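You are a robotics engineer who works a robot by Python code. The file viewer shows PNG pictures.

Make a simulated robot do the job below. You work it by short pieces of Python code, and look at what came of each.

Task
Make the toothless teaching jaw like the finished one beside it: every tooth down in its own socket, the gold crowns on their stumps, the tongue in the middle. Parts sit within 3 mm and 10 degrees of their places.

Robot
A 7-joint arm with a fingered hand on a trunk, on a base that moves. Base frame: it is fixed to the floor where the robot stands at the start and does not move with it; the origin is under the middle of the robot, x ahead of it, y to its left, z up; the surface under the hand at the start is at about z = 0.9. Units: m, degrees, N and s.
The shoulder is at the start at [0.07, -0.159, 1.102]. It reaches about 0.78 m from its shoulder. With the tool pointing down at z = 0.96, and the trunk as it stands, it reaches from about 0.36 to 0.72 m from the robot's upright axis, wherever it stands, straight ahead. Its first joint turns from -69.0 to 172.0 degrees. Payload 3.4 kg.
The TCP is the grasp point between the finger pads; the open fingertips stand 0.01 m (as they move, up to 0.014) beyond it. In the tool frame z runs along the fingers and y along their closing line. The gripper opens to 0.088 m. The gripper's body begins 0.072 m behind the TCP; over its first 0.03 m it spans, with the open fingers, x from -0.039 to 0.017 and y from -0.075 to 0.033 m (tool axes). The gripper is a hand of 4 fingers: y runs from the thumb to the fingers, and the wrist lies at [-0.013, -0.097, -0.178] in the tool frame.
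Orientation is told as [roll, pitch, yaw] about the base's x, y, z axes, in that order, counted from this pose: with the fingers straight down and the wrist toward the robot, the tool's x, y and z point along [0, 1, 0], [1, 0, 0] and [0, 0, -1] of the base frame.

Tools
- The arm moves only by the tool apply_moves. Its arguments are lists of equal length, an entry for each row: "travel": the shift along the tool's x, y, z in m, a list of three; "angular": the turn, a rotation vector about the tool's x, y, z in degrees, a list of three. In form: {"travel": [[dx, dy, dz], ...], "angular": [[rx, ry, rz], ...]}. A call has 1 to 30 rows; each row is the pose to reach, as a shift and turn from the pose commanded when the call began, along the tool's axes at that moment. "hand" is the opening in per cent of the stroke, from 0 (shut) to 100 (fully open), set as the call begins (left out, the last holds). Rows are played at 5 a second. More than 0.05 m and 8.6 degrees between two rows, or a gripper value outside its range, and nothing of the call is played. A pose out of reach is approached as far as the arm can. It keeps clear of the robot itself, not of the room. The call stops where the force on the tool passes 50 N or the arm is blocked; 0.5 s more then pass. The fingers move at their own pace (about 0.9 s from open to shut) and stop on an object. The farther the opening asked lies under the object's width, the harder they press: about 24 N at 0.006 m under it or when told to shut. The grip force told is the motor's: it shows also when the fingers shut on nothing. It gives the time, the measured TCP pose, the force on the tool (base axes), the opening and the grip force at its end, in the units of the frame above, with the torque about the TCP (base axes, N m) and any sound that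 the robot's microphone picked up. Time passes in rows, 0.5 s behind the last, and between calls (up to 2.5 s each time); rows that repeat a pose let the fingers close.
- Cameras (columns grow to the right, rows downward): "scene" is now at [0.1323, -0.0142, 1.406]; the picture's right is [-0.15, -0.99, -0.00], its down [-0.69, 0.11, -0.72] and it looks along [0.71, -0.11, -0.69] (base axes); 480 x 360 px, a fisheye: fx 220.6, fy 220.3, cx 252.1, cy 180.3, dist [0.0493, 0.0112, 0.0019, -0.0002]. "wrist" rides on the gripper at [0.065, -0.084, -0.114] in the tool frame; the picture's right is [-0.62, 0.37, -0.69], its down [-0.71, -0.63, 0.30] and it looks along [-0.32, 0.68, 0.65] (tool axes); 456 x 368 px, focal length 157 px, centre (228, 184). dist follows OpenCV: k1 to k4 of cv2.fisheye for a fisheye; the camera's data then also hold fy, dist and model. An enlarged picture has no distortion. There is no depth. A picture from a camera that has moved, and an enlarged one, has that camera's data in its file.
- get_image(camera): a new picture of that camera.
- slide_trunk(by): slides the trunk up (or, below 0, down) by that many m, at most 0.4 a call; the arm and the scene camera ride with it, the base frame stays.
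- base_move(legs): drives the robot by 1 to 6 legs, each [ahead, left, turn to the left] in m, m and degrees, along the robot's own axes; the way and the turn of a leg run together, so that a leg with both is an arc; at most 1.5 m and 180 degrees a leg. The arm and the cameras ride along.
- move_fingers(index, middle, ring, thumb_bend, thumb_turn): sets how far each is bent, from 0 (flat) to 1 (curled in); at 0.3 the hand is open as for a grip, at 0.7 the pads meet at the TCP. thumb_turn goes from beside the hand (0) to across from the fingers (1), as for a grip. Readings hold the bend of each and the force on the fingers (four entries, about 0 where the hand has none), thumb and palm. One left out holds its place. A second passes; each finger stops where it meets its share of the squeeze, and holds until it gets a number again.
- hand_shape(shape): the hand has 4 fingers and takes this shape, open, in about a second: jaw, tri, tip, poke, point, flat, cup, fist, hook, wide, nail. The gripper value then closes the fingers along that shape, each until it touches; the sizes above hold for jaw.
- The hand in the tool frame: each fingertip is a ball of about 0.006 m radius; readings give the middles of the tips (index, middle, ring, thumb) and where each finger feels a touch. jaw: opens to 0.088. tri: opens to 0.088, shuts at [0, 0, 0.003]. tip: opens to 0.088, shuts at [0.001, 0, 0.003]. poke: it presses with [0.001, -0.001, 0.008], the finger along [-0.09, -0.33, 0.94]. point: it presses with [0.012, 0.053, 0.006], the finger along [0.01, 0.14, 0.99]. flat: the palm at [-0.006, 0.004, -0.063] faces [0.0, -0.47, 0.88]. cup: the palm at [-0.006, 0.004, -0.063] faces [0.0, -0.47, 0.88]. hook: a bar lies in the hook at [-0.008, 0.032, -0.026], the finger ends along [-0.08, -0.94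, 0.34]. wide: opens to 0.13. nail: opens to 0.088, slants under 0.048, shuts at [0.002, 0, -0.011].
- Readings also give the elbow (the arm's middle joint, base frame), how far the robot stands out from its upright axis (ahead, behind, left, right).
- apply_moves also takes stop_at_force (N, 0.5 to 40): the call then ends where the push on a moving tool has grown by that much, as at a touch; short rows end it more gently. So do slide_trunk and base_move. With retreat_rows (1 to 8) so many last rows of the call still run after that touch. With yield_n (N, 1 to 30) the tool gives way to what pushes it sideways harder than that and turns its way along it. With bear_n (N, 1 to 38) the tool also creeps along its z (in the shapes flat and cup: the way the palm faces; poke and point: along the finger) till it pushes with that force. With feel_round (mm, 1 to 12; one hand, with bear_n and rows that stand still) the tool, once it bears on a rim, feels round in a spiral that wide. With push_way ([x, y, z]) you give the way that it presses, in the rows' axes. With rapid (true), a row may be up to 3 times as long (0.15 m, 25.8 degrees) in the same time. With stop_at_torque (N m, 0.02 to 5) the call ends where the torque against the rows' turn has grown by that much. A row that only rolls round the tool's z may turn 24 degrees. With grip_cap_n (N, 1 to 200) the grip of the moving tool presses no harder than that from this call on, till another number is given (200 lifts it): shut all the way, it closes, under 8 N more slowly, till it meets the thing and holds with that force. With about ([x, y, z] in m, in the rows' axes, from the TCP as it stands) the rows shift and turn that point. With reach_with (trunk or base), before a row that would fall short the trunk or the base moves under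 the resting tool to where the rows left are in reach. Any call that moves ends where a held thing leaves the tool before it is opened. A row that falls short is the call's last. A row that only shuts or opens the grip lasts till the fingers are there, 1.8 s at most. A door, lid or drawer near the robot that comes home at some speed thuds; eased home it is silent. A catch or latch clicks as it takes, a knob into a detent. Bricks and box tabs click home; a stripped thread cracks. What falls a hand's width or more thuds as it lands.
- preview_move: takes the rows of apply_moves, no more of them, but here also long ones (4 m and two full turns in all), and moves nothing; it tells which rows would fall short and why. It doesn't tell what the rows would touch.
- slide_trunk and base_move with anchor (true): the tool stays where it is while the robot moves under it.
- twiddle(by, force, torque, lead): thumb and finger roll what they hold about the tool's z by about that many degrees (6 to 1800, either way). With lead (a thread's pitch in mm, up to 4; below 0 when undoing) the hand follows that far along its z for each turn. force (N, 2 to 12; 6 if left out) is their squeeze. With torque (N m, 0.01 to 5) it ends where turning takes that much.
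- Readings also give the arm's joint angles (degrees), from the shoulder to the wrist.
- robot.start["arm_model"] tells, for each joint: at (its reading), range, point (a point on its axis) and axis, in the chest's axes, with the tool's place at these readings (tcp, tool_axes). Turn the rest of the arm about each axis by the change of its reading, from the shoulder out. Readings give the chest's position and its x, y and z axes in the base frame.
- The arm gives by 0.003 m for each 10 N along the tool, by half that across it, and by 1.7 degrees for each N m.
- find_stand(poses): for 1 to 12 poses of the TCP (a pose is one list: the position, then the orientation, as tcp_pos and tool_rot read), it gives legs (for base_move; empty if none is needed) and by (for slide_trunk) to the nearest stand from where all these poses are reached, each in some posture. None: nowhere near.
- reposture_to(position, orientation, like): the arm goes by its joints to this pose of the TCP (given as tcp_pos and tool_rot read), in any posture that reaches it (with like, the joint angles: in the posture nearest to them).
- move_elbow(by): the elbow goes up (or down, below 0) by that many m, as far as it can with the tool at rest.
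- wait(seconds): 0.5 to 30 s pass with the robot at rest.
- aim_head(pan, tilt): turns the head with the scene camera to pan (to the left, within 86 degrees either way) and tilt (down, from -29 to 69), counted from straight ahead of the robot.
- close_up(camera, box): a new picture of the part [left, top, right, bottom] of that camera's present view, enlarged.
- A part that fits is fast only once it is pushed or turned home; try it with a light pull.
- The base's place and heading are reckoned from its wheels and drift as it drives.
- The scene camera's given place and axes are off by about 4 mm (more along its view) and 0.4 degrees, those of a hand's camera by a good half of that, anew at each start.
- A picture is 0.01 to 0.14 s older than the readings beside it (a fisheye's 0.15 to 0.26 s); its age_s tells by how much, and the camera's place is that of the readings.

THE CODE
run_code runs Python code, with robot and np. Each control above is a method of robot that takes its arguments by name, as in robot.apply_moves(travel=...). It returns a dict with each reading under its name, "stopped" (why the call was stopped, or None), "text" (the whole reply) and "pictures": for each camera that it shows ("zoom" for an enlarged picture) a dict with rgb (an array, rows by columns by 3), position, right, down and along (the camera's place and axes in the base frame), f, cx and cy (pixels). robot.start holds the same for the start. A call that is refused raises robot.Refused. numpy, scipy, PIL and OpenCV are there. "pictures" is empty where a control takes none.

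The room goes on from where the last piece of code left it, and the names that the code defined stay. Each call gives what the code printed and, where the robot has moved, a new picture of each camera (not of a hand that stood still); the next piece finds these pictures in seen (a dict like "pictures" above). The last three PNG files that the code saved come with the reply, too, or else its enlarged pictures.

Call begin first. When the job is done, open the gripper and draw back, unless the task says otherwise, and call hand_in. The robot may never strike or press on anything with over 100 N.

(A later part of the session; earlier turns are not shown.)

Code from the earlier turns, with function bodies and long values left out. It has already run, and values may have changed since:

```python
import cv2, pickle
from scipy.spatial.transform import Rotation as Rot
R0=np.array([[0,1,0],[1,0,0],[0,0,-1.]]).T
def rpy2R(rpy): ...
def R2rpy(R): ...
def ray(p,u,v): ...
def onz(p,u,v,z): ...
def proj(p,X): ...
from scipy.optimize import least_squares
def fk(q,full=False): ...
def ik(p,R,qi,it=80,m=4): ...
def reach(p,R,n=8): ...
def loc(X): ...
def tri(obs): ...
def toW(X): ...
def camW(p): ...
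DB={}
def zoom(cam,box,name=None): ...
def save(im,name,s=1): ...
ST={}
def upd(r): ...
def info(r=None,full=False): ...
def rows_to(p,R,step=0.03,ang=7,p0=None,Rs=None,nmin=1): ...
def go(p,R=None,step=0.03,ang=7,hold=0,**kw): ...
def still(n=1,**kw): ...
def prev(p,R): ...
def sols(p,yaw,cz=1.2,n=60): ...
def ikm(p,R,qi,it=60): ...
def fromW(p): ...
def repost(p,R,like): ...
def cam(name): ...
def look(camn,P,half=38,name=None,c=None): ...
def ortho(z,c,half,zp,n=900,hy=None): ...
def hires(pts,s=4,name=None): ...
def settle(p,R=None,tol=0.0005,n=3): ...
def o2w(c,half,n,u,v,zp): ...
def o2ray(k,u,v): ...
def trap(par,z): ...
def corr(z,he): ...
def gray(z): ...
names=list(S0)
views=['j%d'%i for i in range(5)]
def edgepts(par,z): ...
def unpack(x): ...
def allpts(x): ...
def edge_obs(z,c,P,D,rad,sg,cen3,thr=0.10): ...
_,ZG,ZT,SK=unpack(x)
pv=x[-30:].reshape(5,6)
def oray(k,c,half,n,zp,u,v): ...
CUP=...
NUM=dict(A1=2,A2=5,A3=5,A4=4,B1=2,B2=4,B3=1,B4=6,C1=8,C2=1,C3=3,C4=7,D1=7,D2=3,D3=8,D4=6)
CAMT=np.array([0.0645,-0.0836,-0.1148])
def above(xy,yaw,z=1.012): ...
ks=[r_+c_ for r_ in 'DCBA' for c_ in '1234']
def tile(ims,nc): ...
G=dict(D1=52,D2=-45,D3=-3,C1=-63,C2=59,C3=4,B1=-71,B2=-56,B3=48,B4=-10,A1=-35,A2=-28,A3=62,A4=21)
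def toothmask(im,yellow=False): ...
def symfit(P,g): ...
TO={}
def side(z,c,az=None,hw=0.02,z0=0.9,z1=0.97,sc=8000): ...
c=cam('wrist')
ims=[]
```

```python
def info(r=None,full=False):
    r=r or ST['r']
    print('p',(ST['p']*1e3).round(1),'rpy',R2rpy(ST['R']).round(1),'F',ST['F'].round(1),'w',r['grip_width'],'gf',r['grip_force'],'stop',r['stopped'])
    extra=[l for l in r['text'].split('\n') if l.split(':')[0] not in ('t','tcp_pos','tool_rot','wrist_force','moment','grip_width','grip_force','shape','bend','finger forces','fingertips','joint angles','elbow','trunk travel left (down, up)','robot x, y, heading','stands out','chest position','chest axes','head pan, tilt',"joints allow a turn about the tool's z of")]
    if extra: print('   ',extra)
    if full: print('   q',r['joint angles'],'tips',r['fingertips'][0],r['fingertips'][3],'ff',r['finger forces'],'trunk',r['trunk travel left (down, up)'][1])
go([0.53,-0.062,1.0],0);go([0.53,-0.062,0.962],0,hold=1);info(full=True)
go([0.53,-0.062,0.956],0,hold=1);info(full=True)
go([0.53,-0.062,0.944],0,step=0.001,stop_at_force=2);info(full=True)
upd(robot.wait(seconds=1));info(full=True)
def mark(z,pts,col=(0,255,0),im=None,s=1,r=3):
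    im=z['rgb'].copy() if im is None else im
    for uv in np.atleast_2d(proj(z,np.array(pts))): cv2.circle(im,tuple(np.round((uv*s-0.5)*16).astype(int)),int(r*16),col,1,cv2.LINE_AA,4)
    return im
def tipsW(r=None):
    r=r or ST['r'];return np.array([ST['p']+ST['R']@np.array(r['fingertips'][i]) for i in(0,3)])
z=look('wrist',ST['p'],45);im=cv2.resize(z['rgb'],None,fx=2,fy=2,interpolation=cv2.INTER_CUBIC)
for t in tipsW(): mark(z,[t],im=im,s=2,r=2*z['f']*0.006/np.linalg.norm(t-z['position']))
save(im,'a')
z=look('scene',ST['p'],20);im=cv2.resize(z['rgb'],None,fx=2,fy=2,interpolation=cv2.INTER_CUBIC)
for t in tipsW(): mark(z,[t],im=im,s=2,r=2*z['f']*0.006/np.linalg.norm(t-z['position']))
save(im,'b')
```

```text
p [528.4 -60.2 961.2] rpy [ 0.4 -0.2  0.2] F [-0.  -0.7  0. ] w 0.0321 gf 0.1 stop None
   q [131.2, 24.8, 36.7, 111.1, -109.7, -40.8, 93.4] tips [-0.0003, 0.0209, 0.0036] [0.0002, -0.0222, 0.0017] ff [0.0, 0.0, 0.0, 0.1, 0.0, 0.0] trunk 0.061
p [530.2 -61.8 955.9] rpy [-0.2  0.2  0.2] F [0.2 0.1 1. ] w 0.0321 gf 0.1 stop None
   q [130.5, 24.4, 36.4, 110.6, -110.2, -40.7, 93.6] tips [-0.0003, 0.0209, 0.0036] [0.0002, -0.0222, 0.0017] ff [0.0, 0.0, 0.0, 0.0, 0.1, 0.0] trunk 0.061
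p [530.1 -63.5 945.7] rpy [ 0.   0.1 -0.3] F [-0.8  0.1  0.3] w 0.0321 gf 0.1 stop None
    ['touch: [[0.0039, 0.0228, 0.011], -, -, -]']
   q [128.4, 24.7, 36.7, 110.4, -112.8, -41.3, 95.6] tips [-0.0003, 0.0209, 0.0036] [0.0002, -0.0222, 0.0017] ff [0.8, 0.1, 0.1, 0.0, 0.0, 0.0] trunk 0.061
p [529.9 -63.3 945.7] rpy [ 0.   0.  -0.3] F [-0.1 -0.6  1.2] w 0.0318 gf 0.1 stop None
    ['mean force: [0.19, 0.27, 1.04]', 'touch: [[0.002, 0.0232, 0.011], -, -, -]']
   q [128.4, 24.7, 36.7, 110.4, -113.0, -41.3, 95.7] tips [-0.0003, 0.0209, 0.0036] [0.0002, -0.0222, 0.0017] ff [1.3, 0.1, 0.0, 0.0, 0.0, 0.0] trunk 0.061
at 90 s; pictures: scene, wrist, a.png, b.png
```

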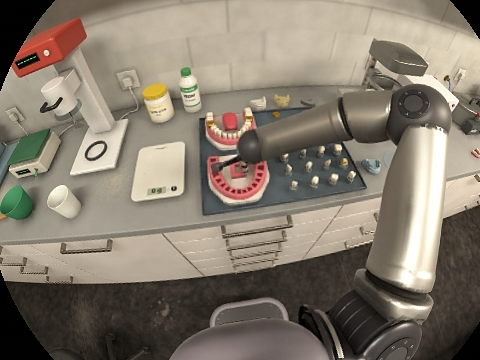

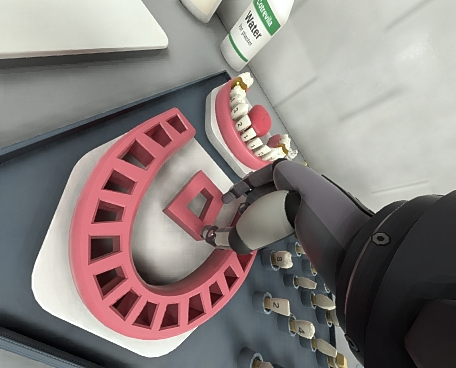

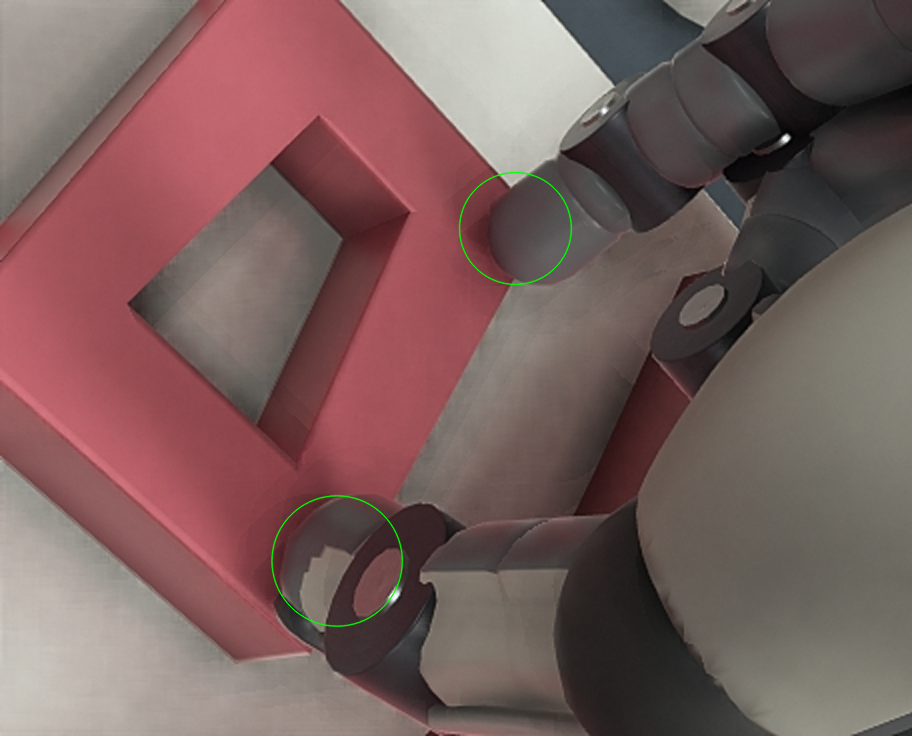

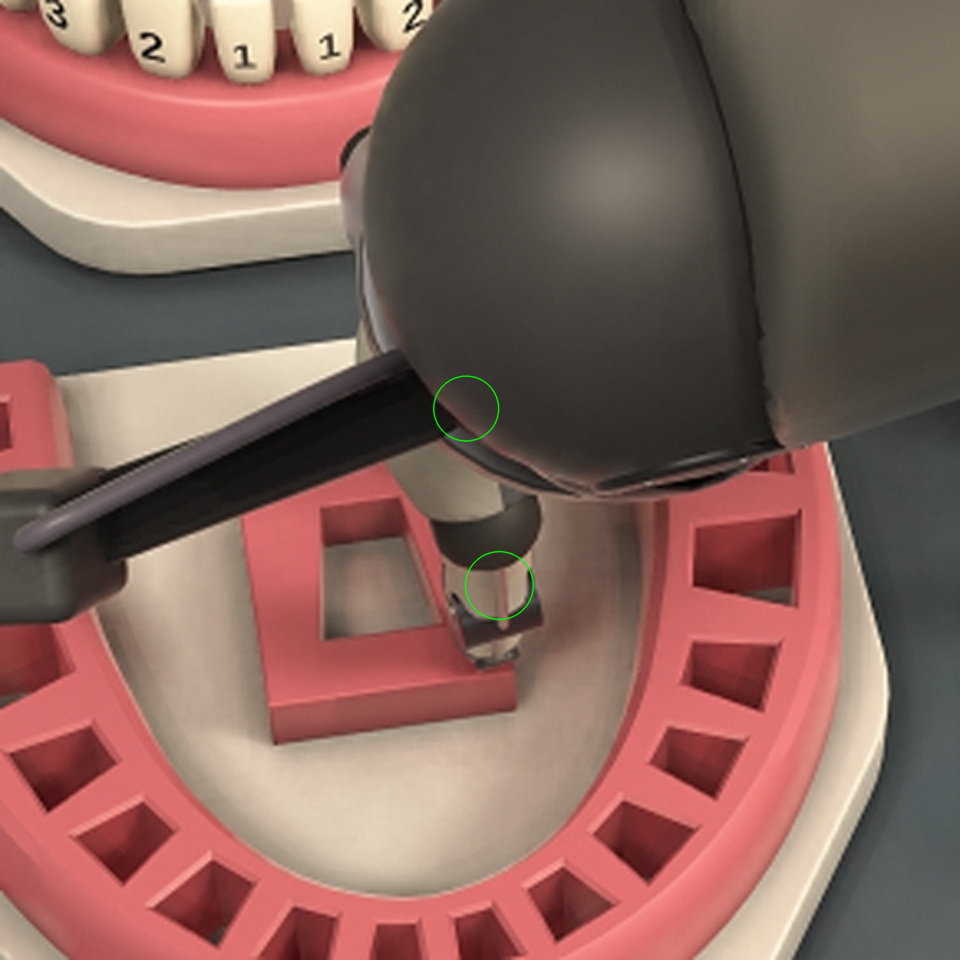

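```python
def locate(z,keys,rads=(12,6,3,2),prior=(1.0,3.0),verbose=False):
    E=[edgepts(SK[k],ZT if k[0]=='T' else ZG) for k in keys];P=np.vstack([e[0] for e in E]);D=np.vstack([e[1] for e in E])
    sg=np.concatenate([np.full(24,0 if k=='TB' else 1) for k in keys]);cen3=np.repeat(P.reshape(-1,24,3).mean(1),24,0);x=np.zeros(6);Hh,Ww=z['rgb'].shape[:2]
    for rad in rads:
        uv,n,ok=edge_obs(z,corr(z,x*1e-3),P,D,rad,sg,cen3);ok&=(uv[:,0]>3)&(uv[:,1]>3)&(uv[:,0]<Ww-3)&(uv[:,1]<Hh-3)
        ui=np.clip((uv+n*4).astype(int),0,[Ww-1,Hh-1]);uj=np.clip((uv-n*3).astype(int),0,[Ww-1,Hh-1]);col=z['rgb'][ui[:,1],ui[:,0]].astype(float);ci=z['rgb'][uj[:,1],uj[:,0]].astype(float)
        ok&=np.where(sg>0,col[:,0]>1.3*col[:,1],ci[:,0]>1.3*ci[:,1])
        f=lambda x:np.r_[(((proj(corr(z,x*1e-3),P)-uv)*n).sum(1))[ok],x[:3]/prior[0],x[3:]/prior[1]]
        s=least_squares(f,x,loss='cauchy',f_scale=max(0.6,rad/5));x=s.x
    c=corr(z,x*1e-3);c['fit']=(int(ok.sum()),round(float(np.median(np.abs(s.fun[:-6]))),2));c['x']=x
    if verbose: print('locate',c['fit'],x.round(2))
    return c
Rs=[np.array([DB[v]['tR'].T@np.array(corr(DB[v],pv[i]*1e-3)[k]) for k in('right','down','along')]).T for i,v in enumerate(views)]
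RCT=Rot.from_matrix(np.array(Rs)).mean().as_matrix()
def toolof(c):
    Rt=np.array([c['right'],c['down'],c['along']]).T@RCT.T;return c['position']-Rt@CAMT,Rt
go([0.53,-0.062,0.99],0);go([0.50,-0.075,0.99],0,hold=2)
def meas():
    z=look('wrist',[0.49,-0.04,0.945],90);c=locate(z,names);p,R=toolof(c);pg,Rg=toolof(z);return p,pg,c['fit'],R
p0,pg,f,_=meas();print((p0*1e3).round(2),(pg*1e3).round(2),(ST['p']*1e3).round(2),f);cum=np.zeros(3)
for d in [(0.5,0,0),(0.5,0,0),(0.5,0,0),(-0.5,0,0),(-0.5,0,0),(-0.5,0,0),(0,0.5,0),(0,0.5,0),(0,0.5,0),(0,-0.5,0),(0,-0.5,0),(0,-0.5,0),(0,0,-10),(0,0,-5),(0,0,5),(0,0,10)]:
    t=(R0.T@np.array(d)*1e-3).tolist();upd(robot.apply_moves(travel=[t,t],angular=[[0,0,0]]*2));cum+=d
    p,pg,f,R=meas();print(cum,'vis',((p-p0)*1e3).round(2),'cam',((pg-p0)*1e3).round(2),'tcp',((ST['p']-p0)*1e3).round(2),f,R2rpy(R).round(2))
```

```text
[501.42 -74.66 990.9 ] [501.34 -74.94 990.88] [501.37 -74.78 989.9 ] (352, 0.13)
[0.5 0.  0. ] vis [-0.39  0.16 -0.15] cam [-0.5  -0.21 -0.12] tcp [-0.45  0.02 -1.1 ] (353, 0.03) [ 0.16 -0.19 -0.35]
[1. 0. 0.] vis [0.25 0.1  0.11] cam [ 0.24 -0.19  0.17] tcp [ 0.22  0.01 -0.8 ] (353, 0.23) [ 0.16 -0.17 -0.35]
[1.5 0.  0. ] vis [ 0.87  0.15 -0.36] cam [ 0.93 -0.15 -0.73] tcp [ 0.71 -0.1  -0.6 ] (352, 0.23) [ 0.15 -0.18 -0.33]
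[1. 0. 0.] vis [ 0.94 -0.42 -0.34] cam [ 0.44 -1.39 -1.06] tcp [ 0.32  0.5  -0.9 ] (355, 0.24) [ 0.17 -0.2  -0.34]
[0.5 0.  0. ] vis [ 0.65 -0.56  0.06] cam [ 0.18 -1.38 -0.67] tcp [ 0.1  0.5 -0.6] (356, 0.24) [ 0.18 -0.17 -0.34]
[0. 0. 0.] vis [ 0.42 -1.05 -0.29] cam [ 0.13 -1.87 -1.22] tcp [-0.82 -0.37 -0.6 ] (355, 0.23) [ 0.14 -0.19 -0.33]
[0.  0.5 0. ] vis [ 0.26 -0.25 -0.11] cam [-0.39 -0.29 -0.98] tcp [-0.45  0.02  0.4 ] (355, 0.23) [ 0.15 -0.14 -0.34]
[0. 1. 0.] vis [ 0.31 -0.04 -0.03] cam [-0.34 -0.16 -0.88] tcp [-0.4   0.16  0.5 ] (354, 0.24) [ 0.14 -0.15 -0.34]
[0.  1.5 0. ] vis [0.19 0.92 0.32] cam [-0.61  0.03  0.82] tcp [-1.09  1.16 -1.2 ] (350, 0.22) [ 0.16 -0.18 -0.34]
[0. 1. 0.] vis [0.22 1.11 0.3 ] cam [-0.56  0.17  0.82] tcp [-1.04  1.29 -1.2 ] (350, 0.03) [ 0.16 -0.17 -0.34]
[0.  0.5 0. ] vis [-0.06  0.42  0.62] cam [-0.85 -0.54  1.13] tcp [-1.37  0.58 -0.8 ] (352, 0.24) [ 0.17 -0.19 -0.34]
[0. 0. 0.] vis [-0.37 -0.45  0.14] cam [-0.32 -0.97  0.31] tcp [-1.59 -0.84 -0.4 ] (353, 0.23) [ 0.19 -0.18 -0.32]
[  0.   0. -10.] vis [-0.61 -0.43 -9.77] cam [ -1.02  -1.07 -10.46] tcp [ -1.72  -0.57 -10.5 ] (343, 0.24) [ 0.17 -0.17 -0.34]
[  0.   0. -15.] vis [  0.11  -0.42 -14.81] cam [ -0.03  -1.33 -16.2 ] tcp [ -0.57  -1.36 -15.6 ] (331, 0.22) [ 0.13 -0.17 -0.35]
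[  0.   0. -10.] vis [ -0.23  -0.25 -10.66] cam [ -0.98  -1.11 -11.71] tcp [ -1.13  -0.41 -11.8 ] (343, 0.24) [ 0.15 -0.18 -0.34]
[0. 0. 0.] vis [-0.51 -0.88 -0.35] cam [-0.85 -0.84 -0.9 ] tcp [-1.72 -0.57 -0.3 ] (355, 0.01) [ 0.18 -0.19 -0.35]
at 100 s; pictures: scene, wrist, 248_zoom.png, 251_zoom.png, 254_zoom.png
```

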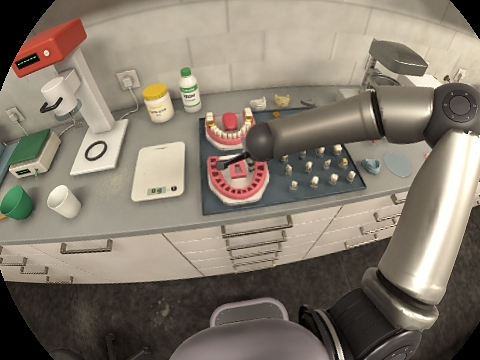

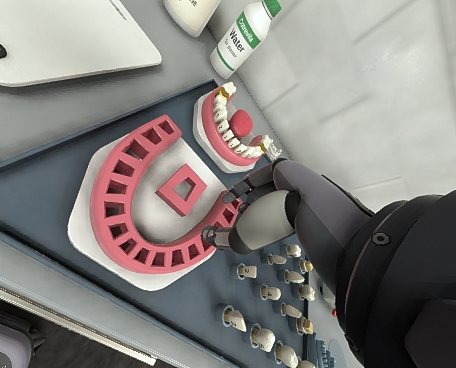

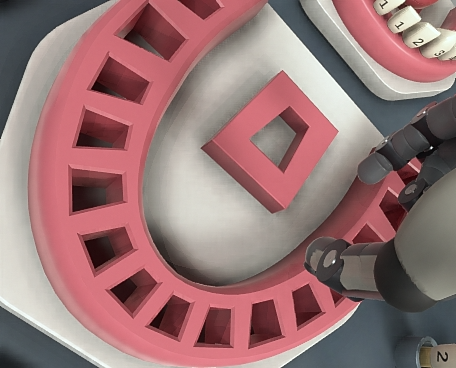

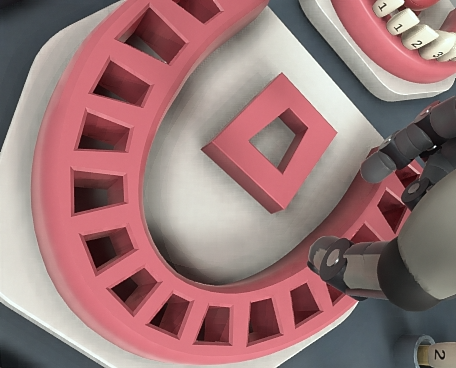

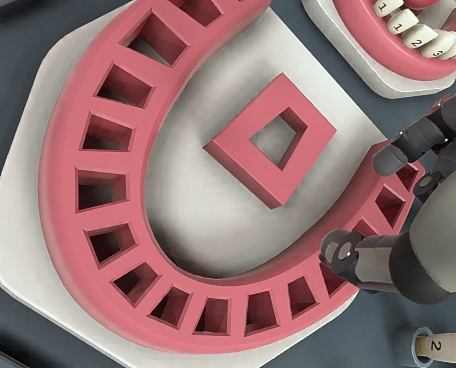

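```python
A_=np.array([[1,'ABCD'.index(k[0]),int(k[1])-1] for k in TO]);Bc=np.array([TO[k]['c'] for k in TO]);co=np.linalg.lstsq(A_,Bc,rcond=None)[0];print(co*1e3,((Bc-A_@co)*1e3).std(0))
for k in CUP: CUP[k]=np.array([1,'ABCD'.index(k[0]),int(k[1])-1])@co
CM={'p':ST['p'].copy(),'R':ST['R'].copy()}
def fuse(p,R,K=0.3):
    e=ST['p']-p;er=Rot.from_matrix(ST['R']@R.T).as_rotvec()
    if ST['r']['stopped'] or np.linalg.norm(e)>0.004 or np.linalg.norm(er)>0.03: K=1
    CM['p']=p+K*e;CM['R']=Rot.from_rotvec(K*er).as_matrix()@R
def go(p,R=None,step=0.03,ang=7,hold=0,K=0.3,**kw):
    R=CM['R'] if R is None else R
    if np.ndim(R)==0: R=rpy2R([0,0,R])
    p=np.array(p,float);t,a=rows_to(p,R,step,ang,CM['p'],CM['R'])
    while len(t)+hold>30:
        upd(robot.apply_moves(travel=t[:25],angular=a[:25],**kw));fuse(CM['p']+CM['R']@np.array(t[24]),CM['R']@Rot.from_rotvec(a[24],degrees=True).as_matrix(),0)
        if ST['r']['stopped']: return ST['r']
        t,a=rows_to(p,R,step,ang,CM['p'],CM['R'])
    t+=[t[-1]]*hold;a+=[a[-1]]*hold
    upd(robot.apply_moves(travel=t,angular=a,**kw));fuse(p,R,K if hold else 0)
    if np.linalg.norm(ST['p']-p)>0.004 and not ST['r']['stopped']: print('  off by',((ST['p']-p)*1e3).round(1));info()
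    return ST['r']
def rel(d,**kw): return go(CM['p']+np.array(d)*1e-3,CM['R'],K=0,**kw)
def pct(w): return float(np.clip(w/0.088*100,0,100))
def vview(z,c,th,hw=0.025,up=0.025,dn=0.04,sc=10000):
    # picture seen from the camera, upright
    d=np.asarray(c)-z['position'];L=np.linalg.norm(d);d/=L;r=np.cross(d,[0,0,1]);r/=np.linalg.norm(r);dw=np.cross(d,r)
    v=dict(position=z['position'],right=r,down=dw,along=d,f=L*sc,cx=hw*sc,cy=up*sc)
    uu,vv=np.meshgrid(np.arange(int(2*hw*sc))+.5,np.arange(int((up+dn)*sc))+.5)
    X=z['position']+d+((uu-v['cx'])/v['f'])[...,None]*r+((vv-v['cy'])/v['f'])[...,None]*dw
    uv=proj(z,X).astype(np.float32);v['rgb']=cv2.remap(z['rgb'],uv[...,0]-0.5,uv[...,1]-0.5,cv2.INTER_CUBIC);return v
def poly(z,P,im,col=(0,255,0),closed=True):
    cv2.polylines(im,[np.round((proj(z,np.array(P))-0.5)*16).astype(np.int32)],closed,col,1,cv2.LINE_AA,4);return im
k='D3';th=TO[k]['th'];c=CUP[k]
go([*c,1.0],th,hand=pct(0.038));go([*c,0.965],th,hold=2);info();go([*c,0.938],th,step=0.008,hold=2,stop_at_force=5);info(full=True)
z=look('wrist',ST['p']-[0,0,0.008],40);v=vview(z,ST['p']-[0,0,0.008],0,0.03,0.03,0.03,14000);save(v['rgb'],'a')
```

```text
[[ 447.9406 -195.2417]
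 [  56.0346   -0.6765]
 [  -0.0433  -62.1418]] [0.3494 0.5797]
p [ 616.4 -320.7  962.5] rpy [-0.1  0.2 -4.6] F [-0.6 -0.1  0.3] w 0.0379 gf 0.0 stop None
    ['mean force: [0.13, 0.37, -0.43]']
p [ 615.9 -323.   937.6] rpy [-0.1  0.2 -4.6] F [-0.3 -0.4 -0.4] w 0.0379 gf 0.0 stop None
    ['mean force: [0.79, 0.16, 0.03]']
   q [121.5, 47.3, 29.7, 78.4, -80.1, -28.0, 32.0] tips [0.0001, 0.0253, 0.0026] [-0.0002, -0.0254, 0.0021] ff [0.0, 0.1, 0.0, 0.0, 0.0, 0.1] trunk 0.061
at 106 s; pictures: scene, wrist, a.png
```

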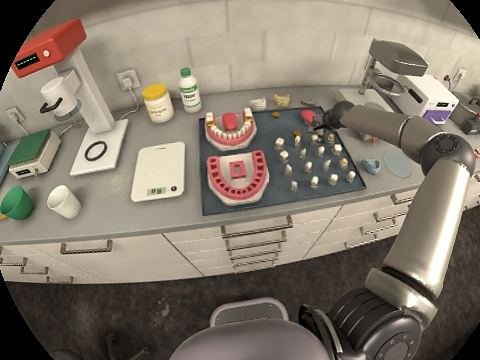

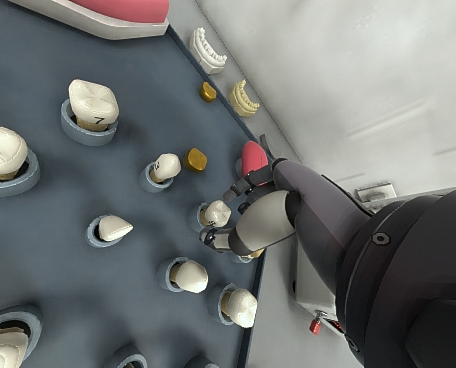

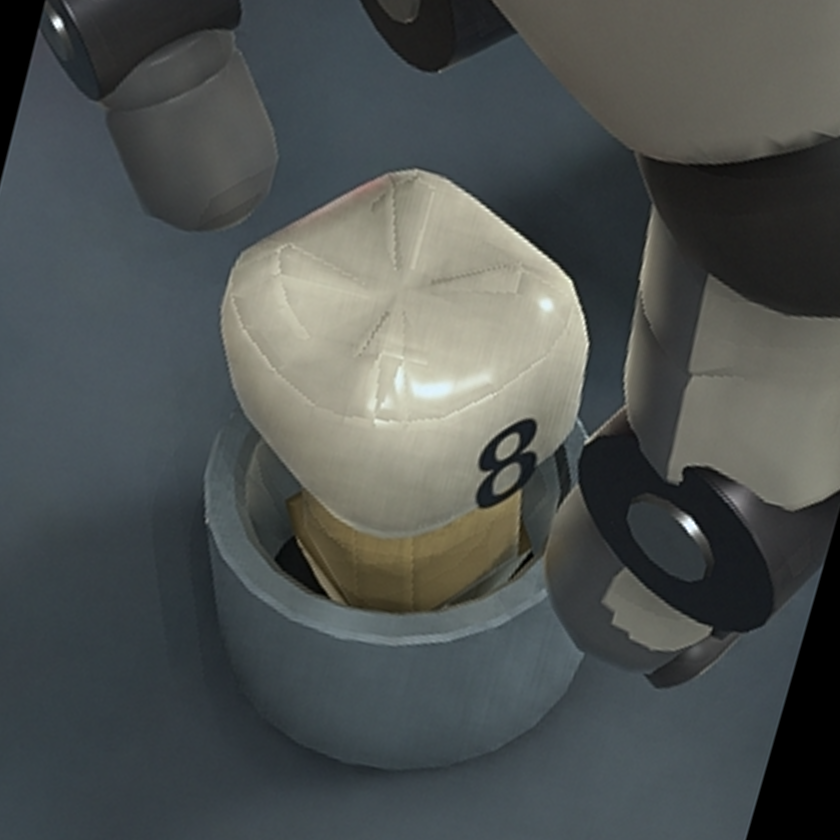

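```python
def handview(half=44,dz=0.010,sc=12000):
    P=ST['p']+ST['R']@[0,0,dz];z=look('wrist',P,half);pt,Rt=toolof(z);P=pt+Rt@[0,0,dz];return z,vview(z,P,0,0.025,0.028,0.028,sc)
still(6,hand=0,grip_cap_n=8);info(full=True)
z,v1=handview()
rel([0,0,35],step=0.006,hold=2);info(full=True)
z,v2=handview();save(np.hstack([v1['rgb'],v2['rgb']]),'a')
```

```text
p [ 615.9 -322.9  937.6] rpy [-0.1  0.2 -4.6] F [-0.  -0.1  0.1] w 0.0173 gf 8.1 stop None
    ['mean force: [0.0, 0.05, 0.27]', 'touch: [[0.0002, 0.0105, 0.0033], -, -, [-0.0003, -0.0131, 0.0025]]']
   q [121.6, 47.3, 29.7, 78.4, -80.1, -28.0, 32.0] tips [0.0004, 0.013, 0.0028] [0.0003, -0.0168, 0.0021] ff [7.0, 0.0, 0.1, 0.0, 7.0, 0.2] trunk 0.061
p [ 616.  -322.4  970.9] rpy [-0.1  0.2 -4.6] F [0.1 0.2 0.1] w 0.0173 gf 8.0 stop None
    ['mean force: [-0.33, -0.5, -0.44]', 'touch: [[0.0001, 0.0102, 0.0029], -, -, [0.0002, -0.0131, 0.0031]]']
   q [125.8, 48.0, 30.5, 78.8, -77.3, -32.5, 28.8] tips [0.0004, 0.013, 0.0028] [0.0003, -0.0168, 0.0021] ff [7.0, 0.0, 0.1, 0.1, 7.0, 0.0] trunk 0.061
at 110 s; pictures: scene, wrist, a.png
```

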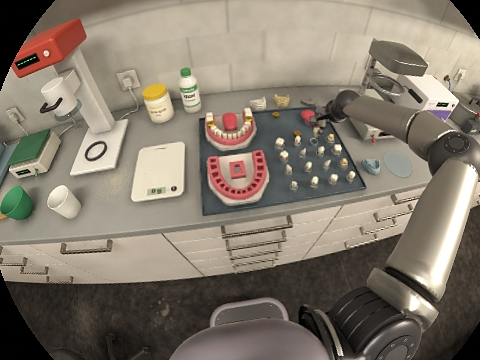

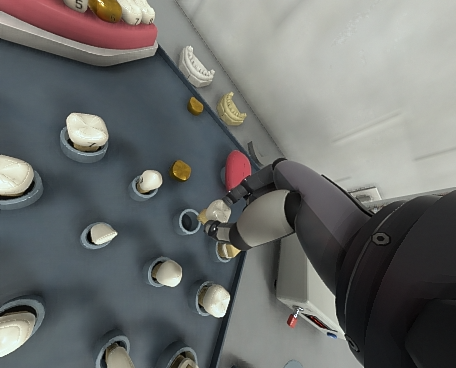

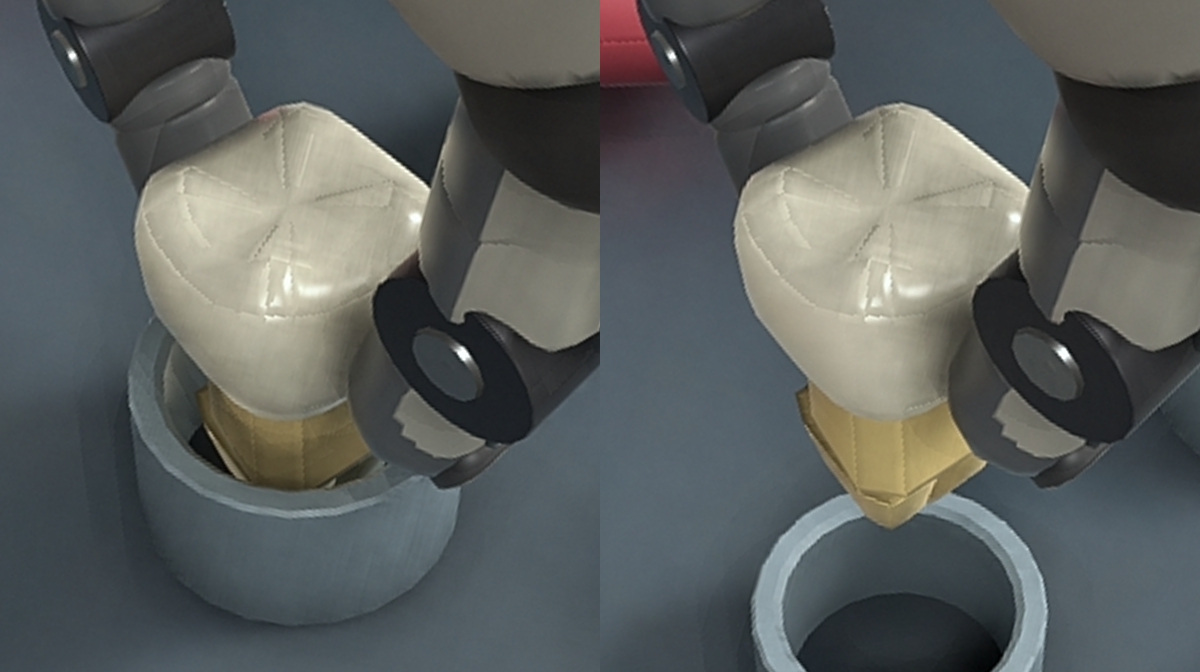

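```python
go([0.58,-0.3,1.03],10)
for p_,R_ in [([0.42,-0.12,1.22],rpy2R([0,0,90])),([0.38,-0.10,1.26],rpy2R([0,0,90])),([0.36,-0.10,1.28],Rot.from_euler('y',25,degrees=True).as_matrix()@rpy2R([0,0,80]))]:
    print(prev(p_,R_))
```

```text
every row is in reach
fingertips at the last pose, as now bent (base frame): [[0.591, 0.076, 1.217], [0.591, 0.059, 1.269], [0.603, 0.051, 1.275], [0.579, 0.049, 1.218]]
every row is in reach
fingertips at the last pose, as now bent (base frame): [[0.564, 0.111, 1.257], [0.564, 0.094, 1.309], [0.575, 0.087, 1.315], [0.551, 0.084, 1.258]]
every row is in reach
fingertips at the last pose, as now bent (base frame): [[0.546, 0.119, 1.277], [0.563, 0.094, 1.322], [0.574, 0.083, 1.322], [0.53, 0.094, 1.28]]
at 111 s; pictures: scene, wrist
```

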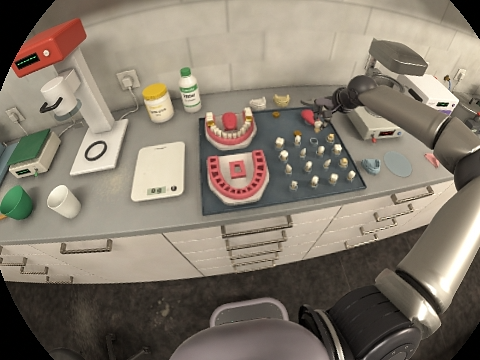

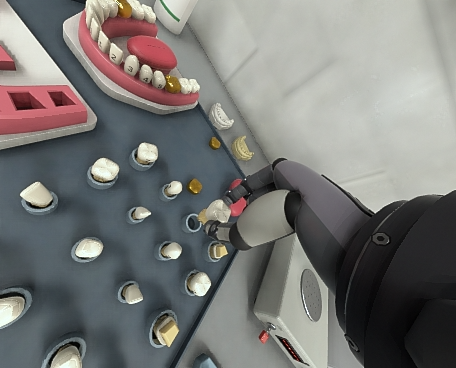

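```python
go([0.44,-0.12,1.25],Rot.from_euler('y',25,degrees=True).as_matrix()@rpy2R([0,0,80]),hold=2);info(full=True)
z=look('scene',ST['p']+ST['R']@[0,0,0.012],25);v=vview(z,ST['p']+ST['R']@[0,0,0.012],0,0.035,0.035,0.04,12000);save(v['rgb'],'a');print(z['f'],z['position'])
zh,v2=handview();save(v2['rgb'],'b')
```

```text
p [ 440.8 -118.6 1251.8] rpy [24.4  4.3 80.8] F [-0.1  0.5 -0.3] w 0.0173 gf 8.0 stop None
    ['mean force: [-0.38, 0.16, 0.09]', 'touch: [[0.0, 0.01, 0.0028], -, -, [0.0008, -0.0115, 0.0033]]']
   q [133.9, 36.8, 65.2, 64.3, -20.0, -102.3, -36.3] tips [0.0004, 0.013, 0.0028] [0.0003, -0.0168, 0.0021] ff [6.9, 0.0, 0.0, 0.0, 6.9, 0.0] trunk 0.061
1758.0 [ 0.1233 -0.0137  1.4441]
at 114 s; pictures: scene, wrist, a.png, b.png
```

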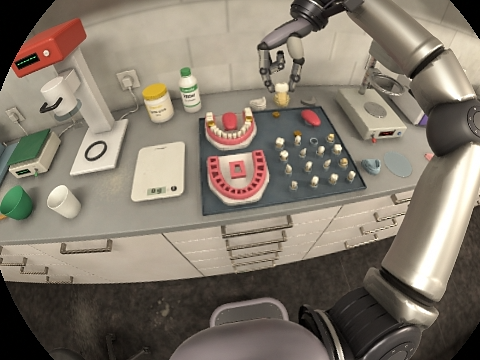

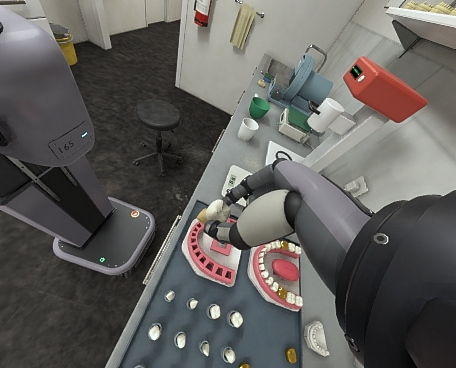

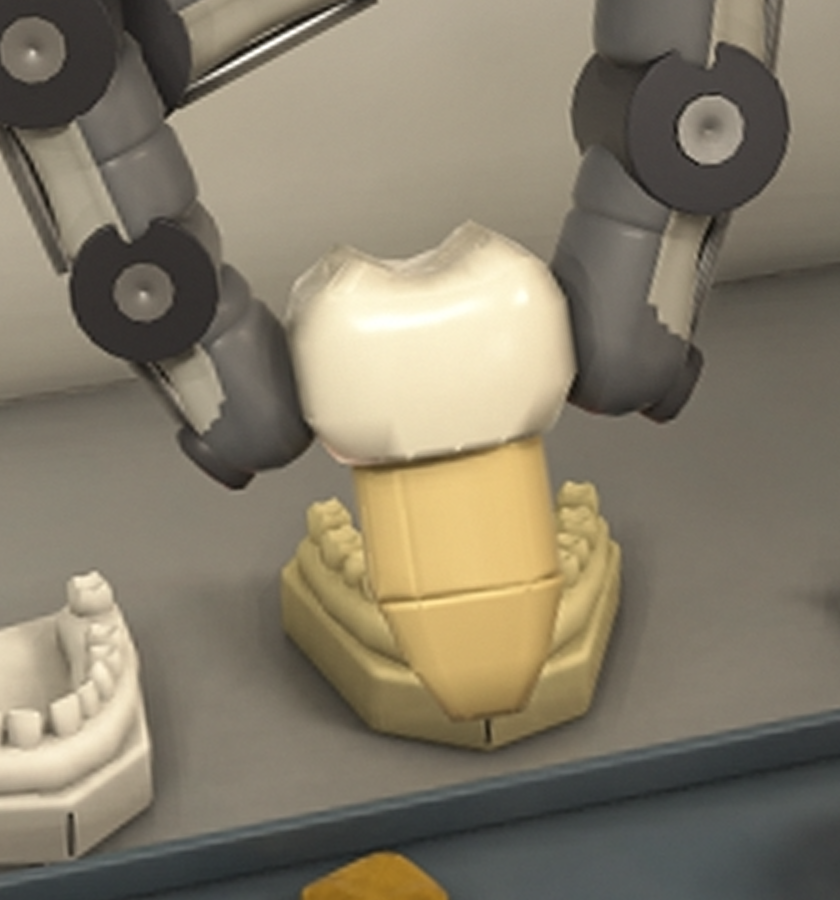

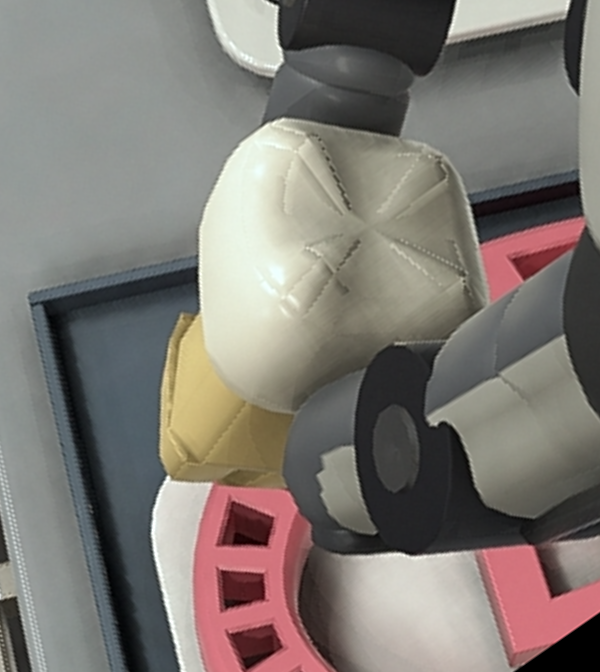

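```python
def skp(s): return np.array([*SK[s][:2],ZG+0.001]),np.degrees(SK[s][2])
def dims(n): return (SK['L%d'%n][3:]+SK['R%d'%n][3:])/2
def rootwire(n,o,dth=0,cl=0.0003):
    # tool-frame junction trapezoid; o = centre in tool frame
    wb,wl,d=dims(n);wb-=2.4*cl;wl-=1.7*cl;d-=2*cl
    Q=np.array([[wb/2,-d/2,0],[-wb/2,-d/2,0],[-wl/2,d/2,0],[wl/2,d/2,0]])
    return Q@Rot.from_euler('z',-dth,degrees=True).as_matrix().T+o
def toolcam(z):
    pt,Rt=toolof(z);q=dict(z);q['position']=Rt.T@(z['position']-pt)
    for k in('right','down','along'): q[k]=Rt.T@z[k]
    return q
def tview(z,dz=0.010,hw=0.025,up=0.028,dn=0.028,sc=14000):
    # fixed view in the tool frame (tool z points down)
    q=toolcam(z);F=np.diag([1,-1,-1.]);q2=dict(q);q2['position']=F@q['position']
    for k in('right','down','along'): q2[k]=F@q[k]
    v=vview(q2,F@[0,0,dz],0,hw,up,dn,sc)
    for k in('position','right','down','along'): v[k]=F@v[k]
    return v
go([0.52,-0.12,1.1],80)
ps,ths=skp('R8');go([ps[0],ps[1],1.0],ths,hold=1);go([ps[0],ps[1],0.986],ths,hold=2);info(full=True)
z=look('wrist',ST['p']-[0,0,0.02],50);v=tview(z,0.018,0.025,0.03,0.035,16000);im=v['rgb'].copy()
poly(v,rootwire(8,[0,0,0.020]),im)
zw=look('wrist',[0.53,-0.08,0.945],100);c=locate(zw,names,verbose=True);pt,Rt=toolof(c);print(pt,R2rpy(Rt))
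poly(v,(trap(SK['R8'],ZG)-pt)@Rt,im,(0,255,255))
save(im,'a')
```

```text
p [ 567.6 -113.1  984.6] rpy [-0.1 -0.2 89.3] F [0.2 0.9 0.3] w 0.0173 gf 8.3 stop None
    ['mean force: [0.09, 0.11, -0.28]', 'touch: [[0.0, 0.0097, 0.0031], -, -, [0.0001, -0.0121, 0.0024]]']
   q [105.3, 37.2, 64.0, 66.7, -35.8, -66.4, -75.3] tips [0.0004, 0.013, 0.0028] [0.0003, -0.0168, 0.0021] ff [6.9, 0.1, 0.0, 0.0, 6.9, 0.0] trunk 0.061
locate (409, 0.23) [ 1.6  -1.28  0.1   1.02  0.12  3.68]
[ 0.5663 -0.1116  0.9858] [-0.2031 -0.2388 89.2652]
at 118 s; pictures: scene, wrist, a.png
```

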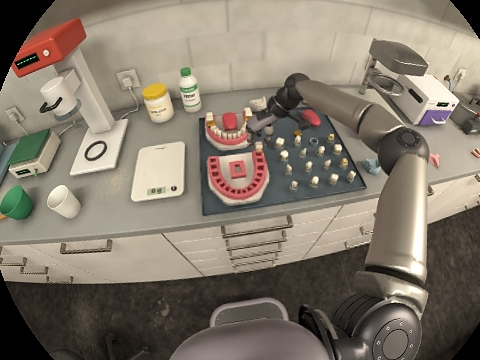

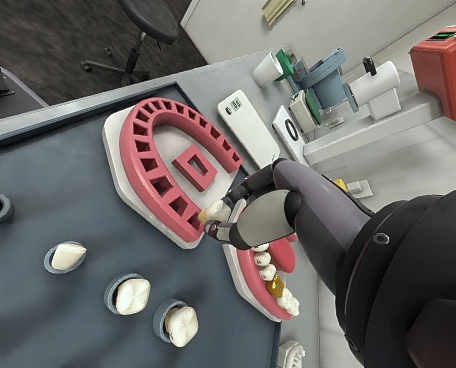

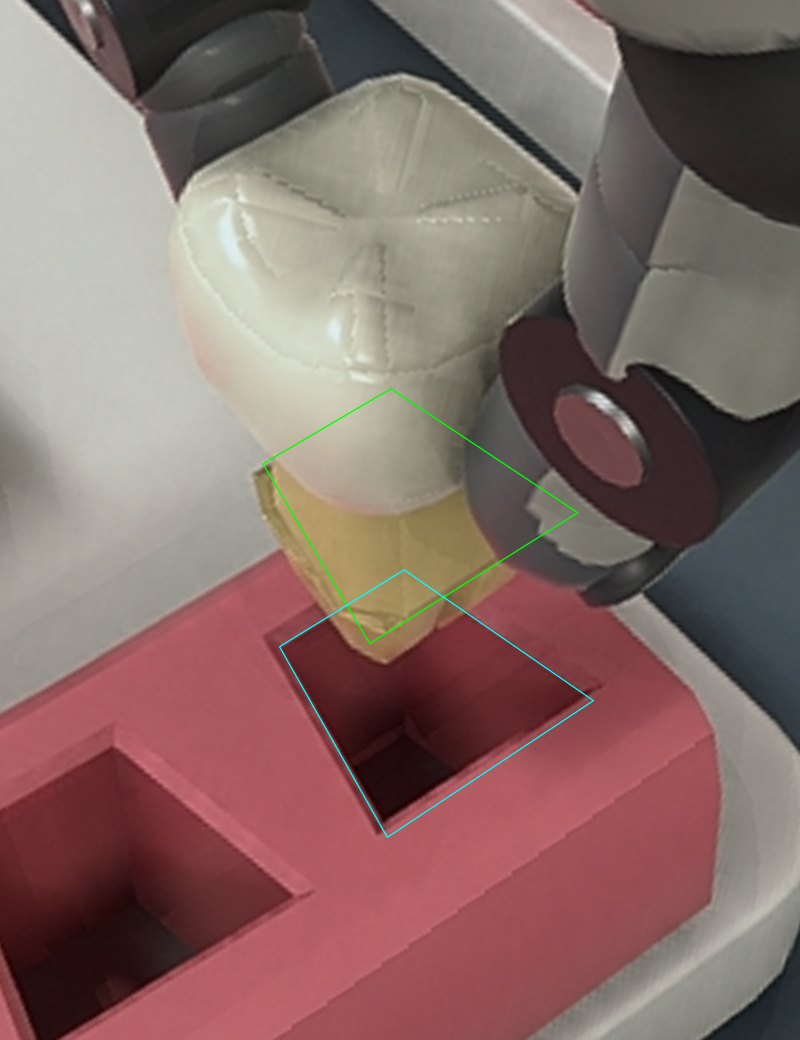

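```python
mid=np.array([(SK['L%d'%n][:2]+SK['R%d'%n][:2])/2 for n in range(1,7)]+[SK['TB'][:2]]);ja=np.mean([(SK['L%d'%n][2]+SK['R%d'%n][2])/2 for n in range(1,9)])
dd=np.sum([SK['L%d'%n][:2]-SK['R%d'%n][:2] for n in range(1,9)],0);ja=np.arctan2(dd[1],dd[0])-np.pi/2;print(np.degrees(ja))
je=np.array([np.cos(ja),np.sin(ja)]);jn=np.array([-je[1],je[0]]);j0=mid.mean(0)
def mir(s): 
    q=s.copy();d=s[:2]-j0;q[:2]=j0+je*(d@je)-jn*(d@jn);q[2]=2*ja-s[2];return q
for n in range(1,9):
    L=SK['L%d'%n];Rm=mir(SK['R%d'%n]);print(n,((L-Rm)*[1e3,1e3,57.3,1e3,1e3,1e3]).round(2))
    m=L.copy() if n>=7 else (L+Rm)/2
    if n>=7: m[2]=(L[2]+Rm[2])/2
    SK['L%d'%n]=m;SK['R%d'%n]=mir(m)
def where(keys=None,P=None):
    P=(np.array([0.52,-0.046,0.945])+ST['p']*[1,1,0]+[0,0,0.945])/2 if P is None else P
    zw=look('wrist',P,100);c=locate(zw,keys or FREE);pt,Rt=toolof(c);return pt,Rt,c
FREE=list(names)
def align(s,o,dth=0,ztcp=None,n=3,tol=0.00035):
    ps,ths=skp(s)
    for i in range(n+1):
        pt,Rt,c=where();root=pt+Rt@np.array(o);e=ps-root;e[2]=0 if ztcp is None else ztcp-pt[2];ey=ths-dth-R2rpy(Rt)[2]
        print('  align',c['fit'],'err',(e*1e3).round(2),'yaw %.1f'%ey,'z %.1f'%(pt[2]*1e3),'rp',R2rpy(Rt)[:2].round(1))
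        if (np.linalg.norm(e[:2])<tol and abs(ey)<1 and abs(e[2])<0.001) or i==n: break
        go(CM['p']+e*(1 if i==0 else 0.8),Rot.from_euler('z',ey,degrees=True).as_matrix()@CM['R'],K=0,hold=1)
    return pt,Rt
o=[0.0005,0.0004,0.020]
pt,Rt=align('R8',o,0,0.982)
def insview(n,s,o,dth=0,pr=None,ov=True):
    z=look('wrist',ST['p']+ST['R']@[0,0,0.012],42);v=tview(z,0.012,0.022,0.026,0.026,14000);im=v['rgb'].copy()
    if ov:
        poly(v,rootwire(n,o,dth),im)
        if pr is not None: poly(v,(trap(SK[s],ZG)-pr[0])@pr[1],im,(0,255,255))
    return im
ims=[insview(8,'R8',o,0,(pt,Rt))]
rel([0,0,-11],step=0.002,hold=2,stop_at_force=3);info();pt,Rt,c=where();print(pt);ims.append(insview(8,'R8',o,0,(pt,Rt)))
save(np.hstack(ims),'a')
```

```text
-0.37526841674583394
1 [-0.02  0.17  0.07  0.05 -0.    0.09]
2 [ 0.04  0.16 -0.45  0.01 -0.1  -0.03]
3 [ 0.07  0.09 -0.16  0.03 -0.01  0.03]
4 [ 0.16 -0.1  -0.29 -0.1  -0.15  0.54]
5 [ 0.01  0.03  0.05 -0.03 -0.05  0.03]
6 [-0.03 -0.06  0.05 -0.02 -0.04  0.09]
7 [-0.09 -0.78  0.17 -0.59 -0.05 -1.42]
8 [-0.14 -0.63 -0.3  -0.68  0.08 -1.2 ]
  align (368, 0.25) err [-0.15 -2.35 -3.82] yaw 0.2 z 985.8 rp [-0.3 -0.3]
  align (366, 0.24) err [0.01 0.54 0.33] yaw 0.1 z 981.7 rp [-0.3 -0.3]
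  align (372, 0.24) err [ 0.56  0.05 -0.78] yaw 0.1 z 982.8 rp [-0.3 -0.3]
  align (377, 0.24) err [ 0.68  0.14 -0.12] yaw -0.3 z 982.1 rp [-0.2  0. ]
p [ 567.3 -116.2  971.4] rpy [-0.1  0.  89.7] F [ 0.2  0.3 -0.3] w 0.0173 gf 8.5 stop None
    ['mean force: [0.14, 0.7, 0.09]', 'touch: [[0.0007, 0.0095, 0.0028], -, -, [-0.0008, -0.012, 0.0027]]']
[ 0.5658 -0.114   0.9717]
at 123 s; pictures: scene, wrist, a.png
```

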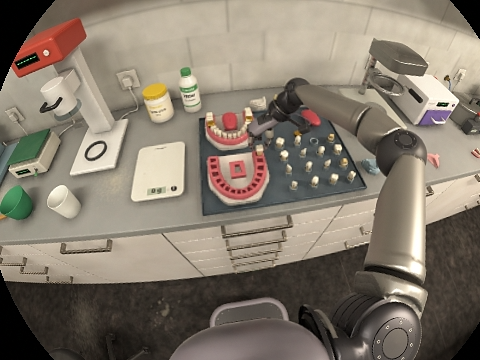

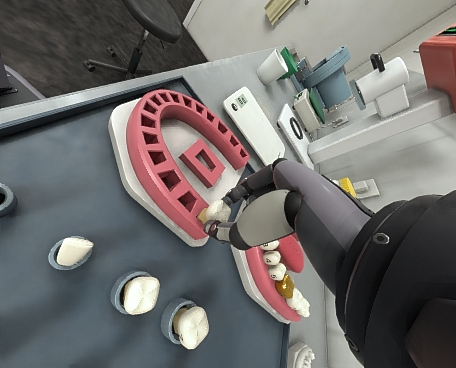

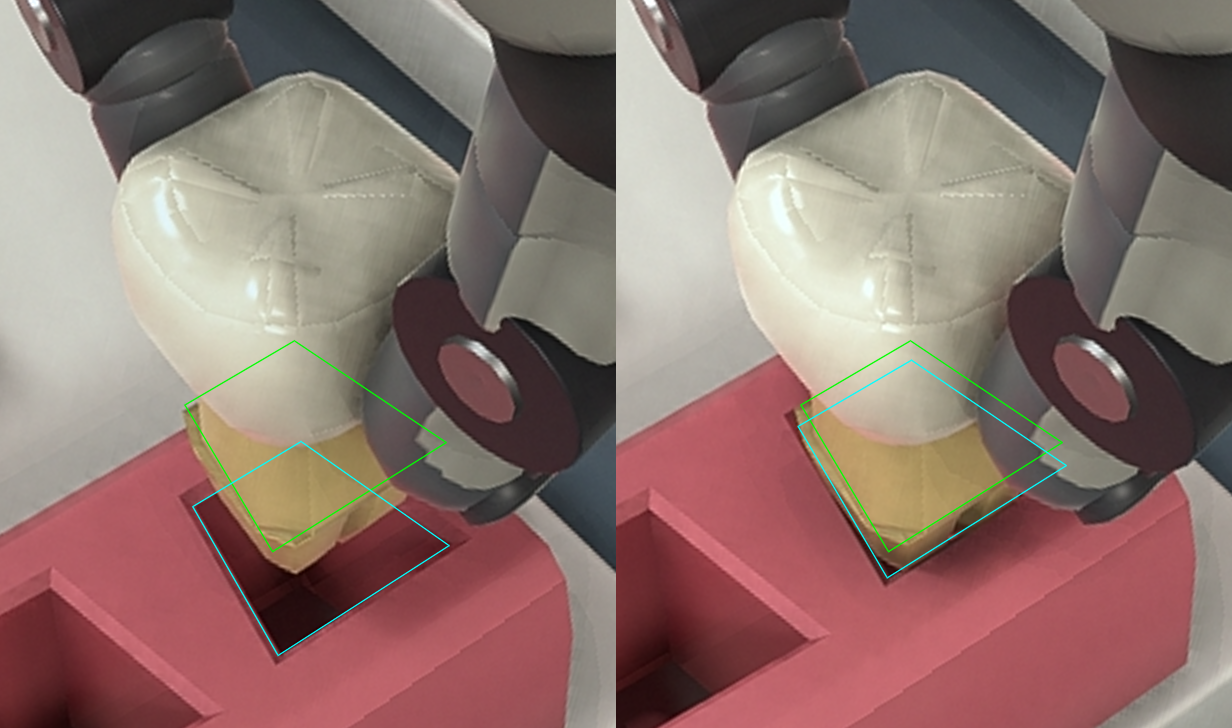

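```python
ims=[]
for i in range(3):
    rel([0,0,-5.5],step=0.0015,hold=2,stop_at_force=4);info();pt,Rt,c=where();print(pt,c['fit']);ims.append(insview(8,'R8',o,0,(pt,Rt),False))
    if ST['r']['stopped']: break
save(np.hstack(ims),'a')
```

```text
p [ 567.  -113.6  966.7] rpy [-0.1  0.  89.7] F [0.8 1.8 1.6] w 0.0169 gf 8.0 stop None
    ['mean force: [2.18, 1.18, 1.57]', 'touch: [[0.0003, 0.0101, 0.0026], -, -, [0.0001, -0.0126, 0.0025]]']
[ 0.5662 -0.113   0.9675] (324, 0.23)
p [ 567.3 -113.6  960.3] rpy [-0.1  0.  89.7] F [1.1 1.4 1.3] w 0.0167 gf 8.0 stop None
    ['mean force: [2.74, 1.63, 1.25]', 'touch: [[-0.0004, 0.0113, 0.0042], -, -, [-0.0004, -0.0122, 0.0038]]']
[ 0.5662 -0.1129  0.9613] (317, 0.24)
p [ 566.2 -115.9  954.6] rpy [-0.2 -0.1 89.6] F [1.4 3.8 2.1] w 0.0169 gf 7.5 stop None
    ['mean force: [3.26, 1.09, 1.66]', 'touch: [[0.0003, 0.0112, 0.004], -, -, [0.0003, -0.0114, 0.0035]]']
[ 0.5663 -0.113   0.9567] (305, 0.24)
at 127 s; pictures: scene, wrist, a.png
```

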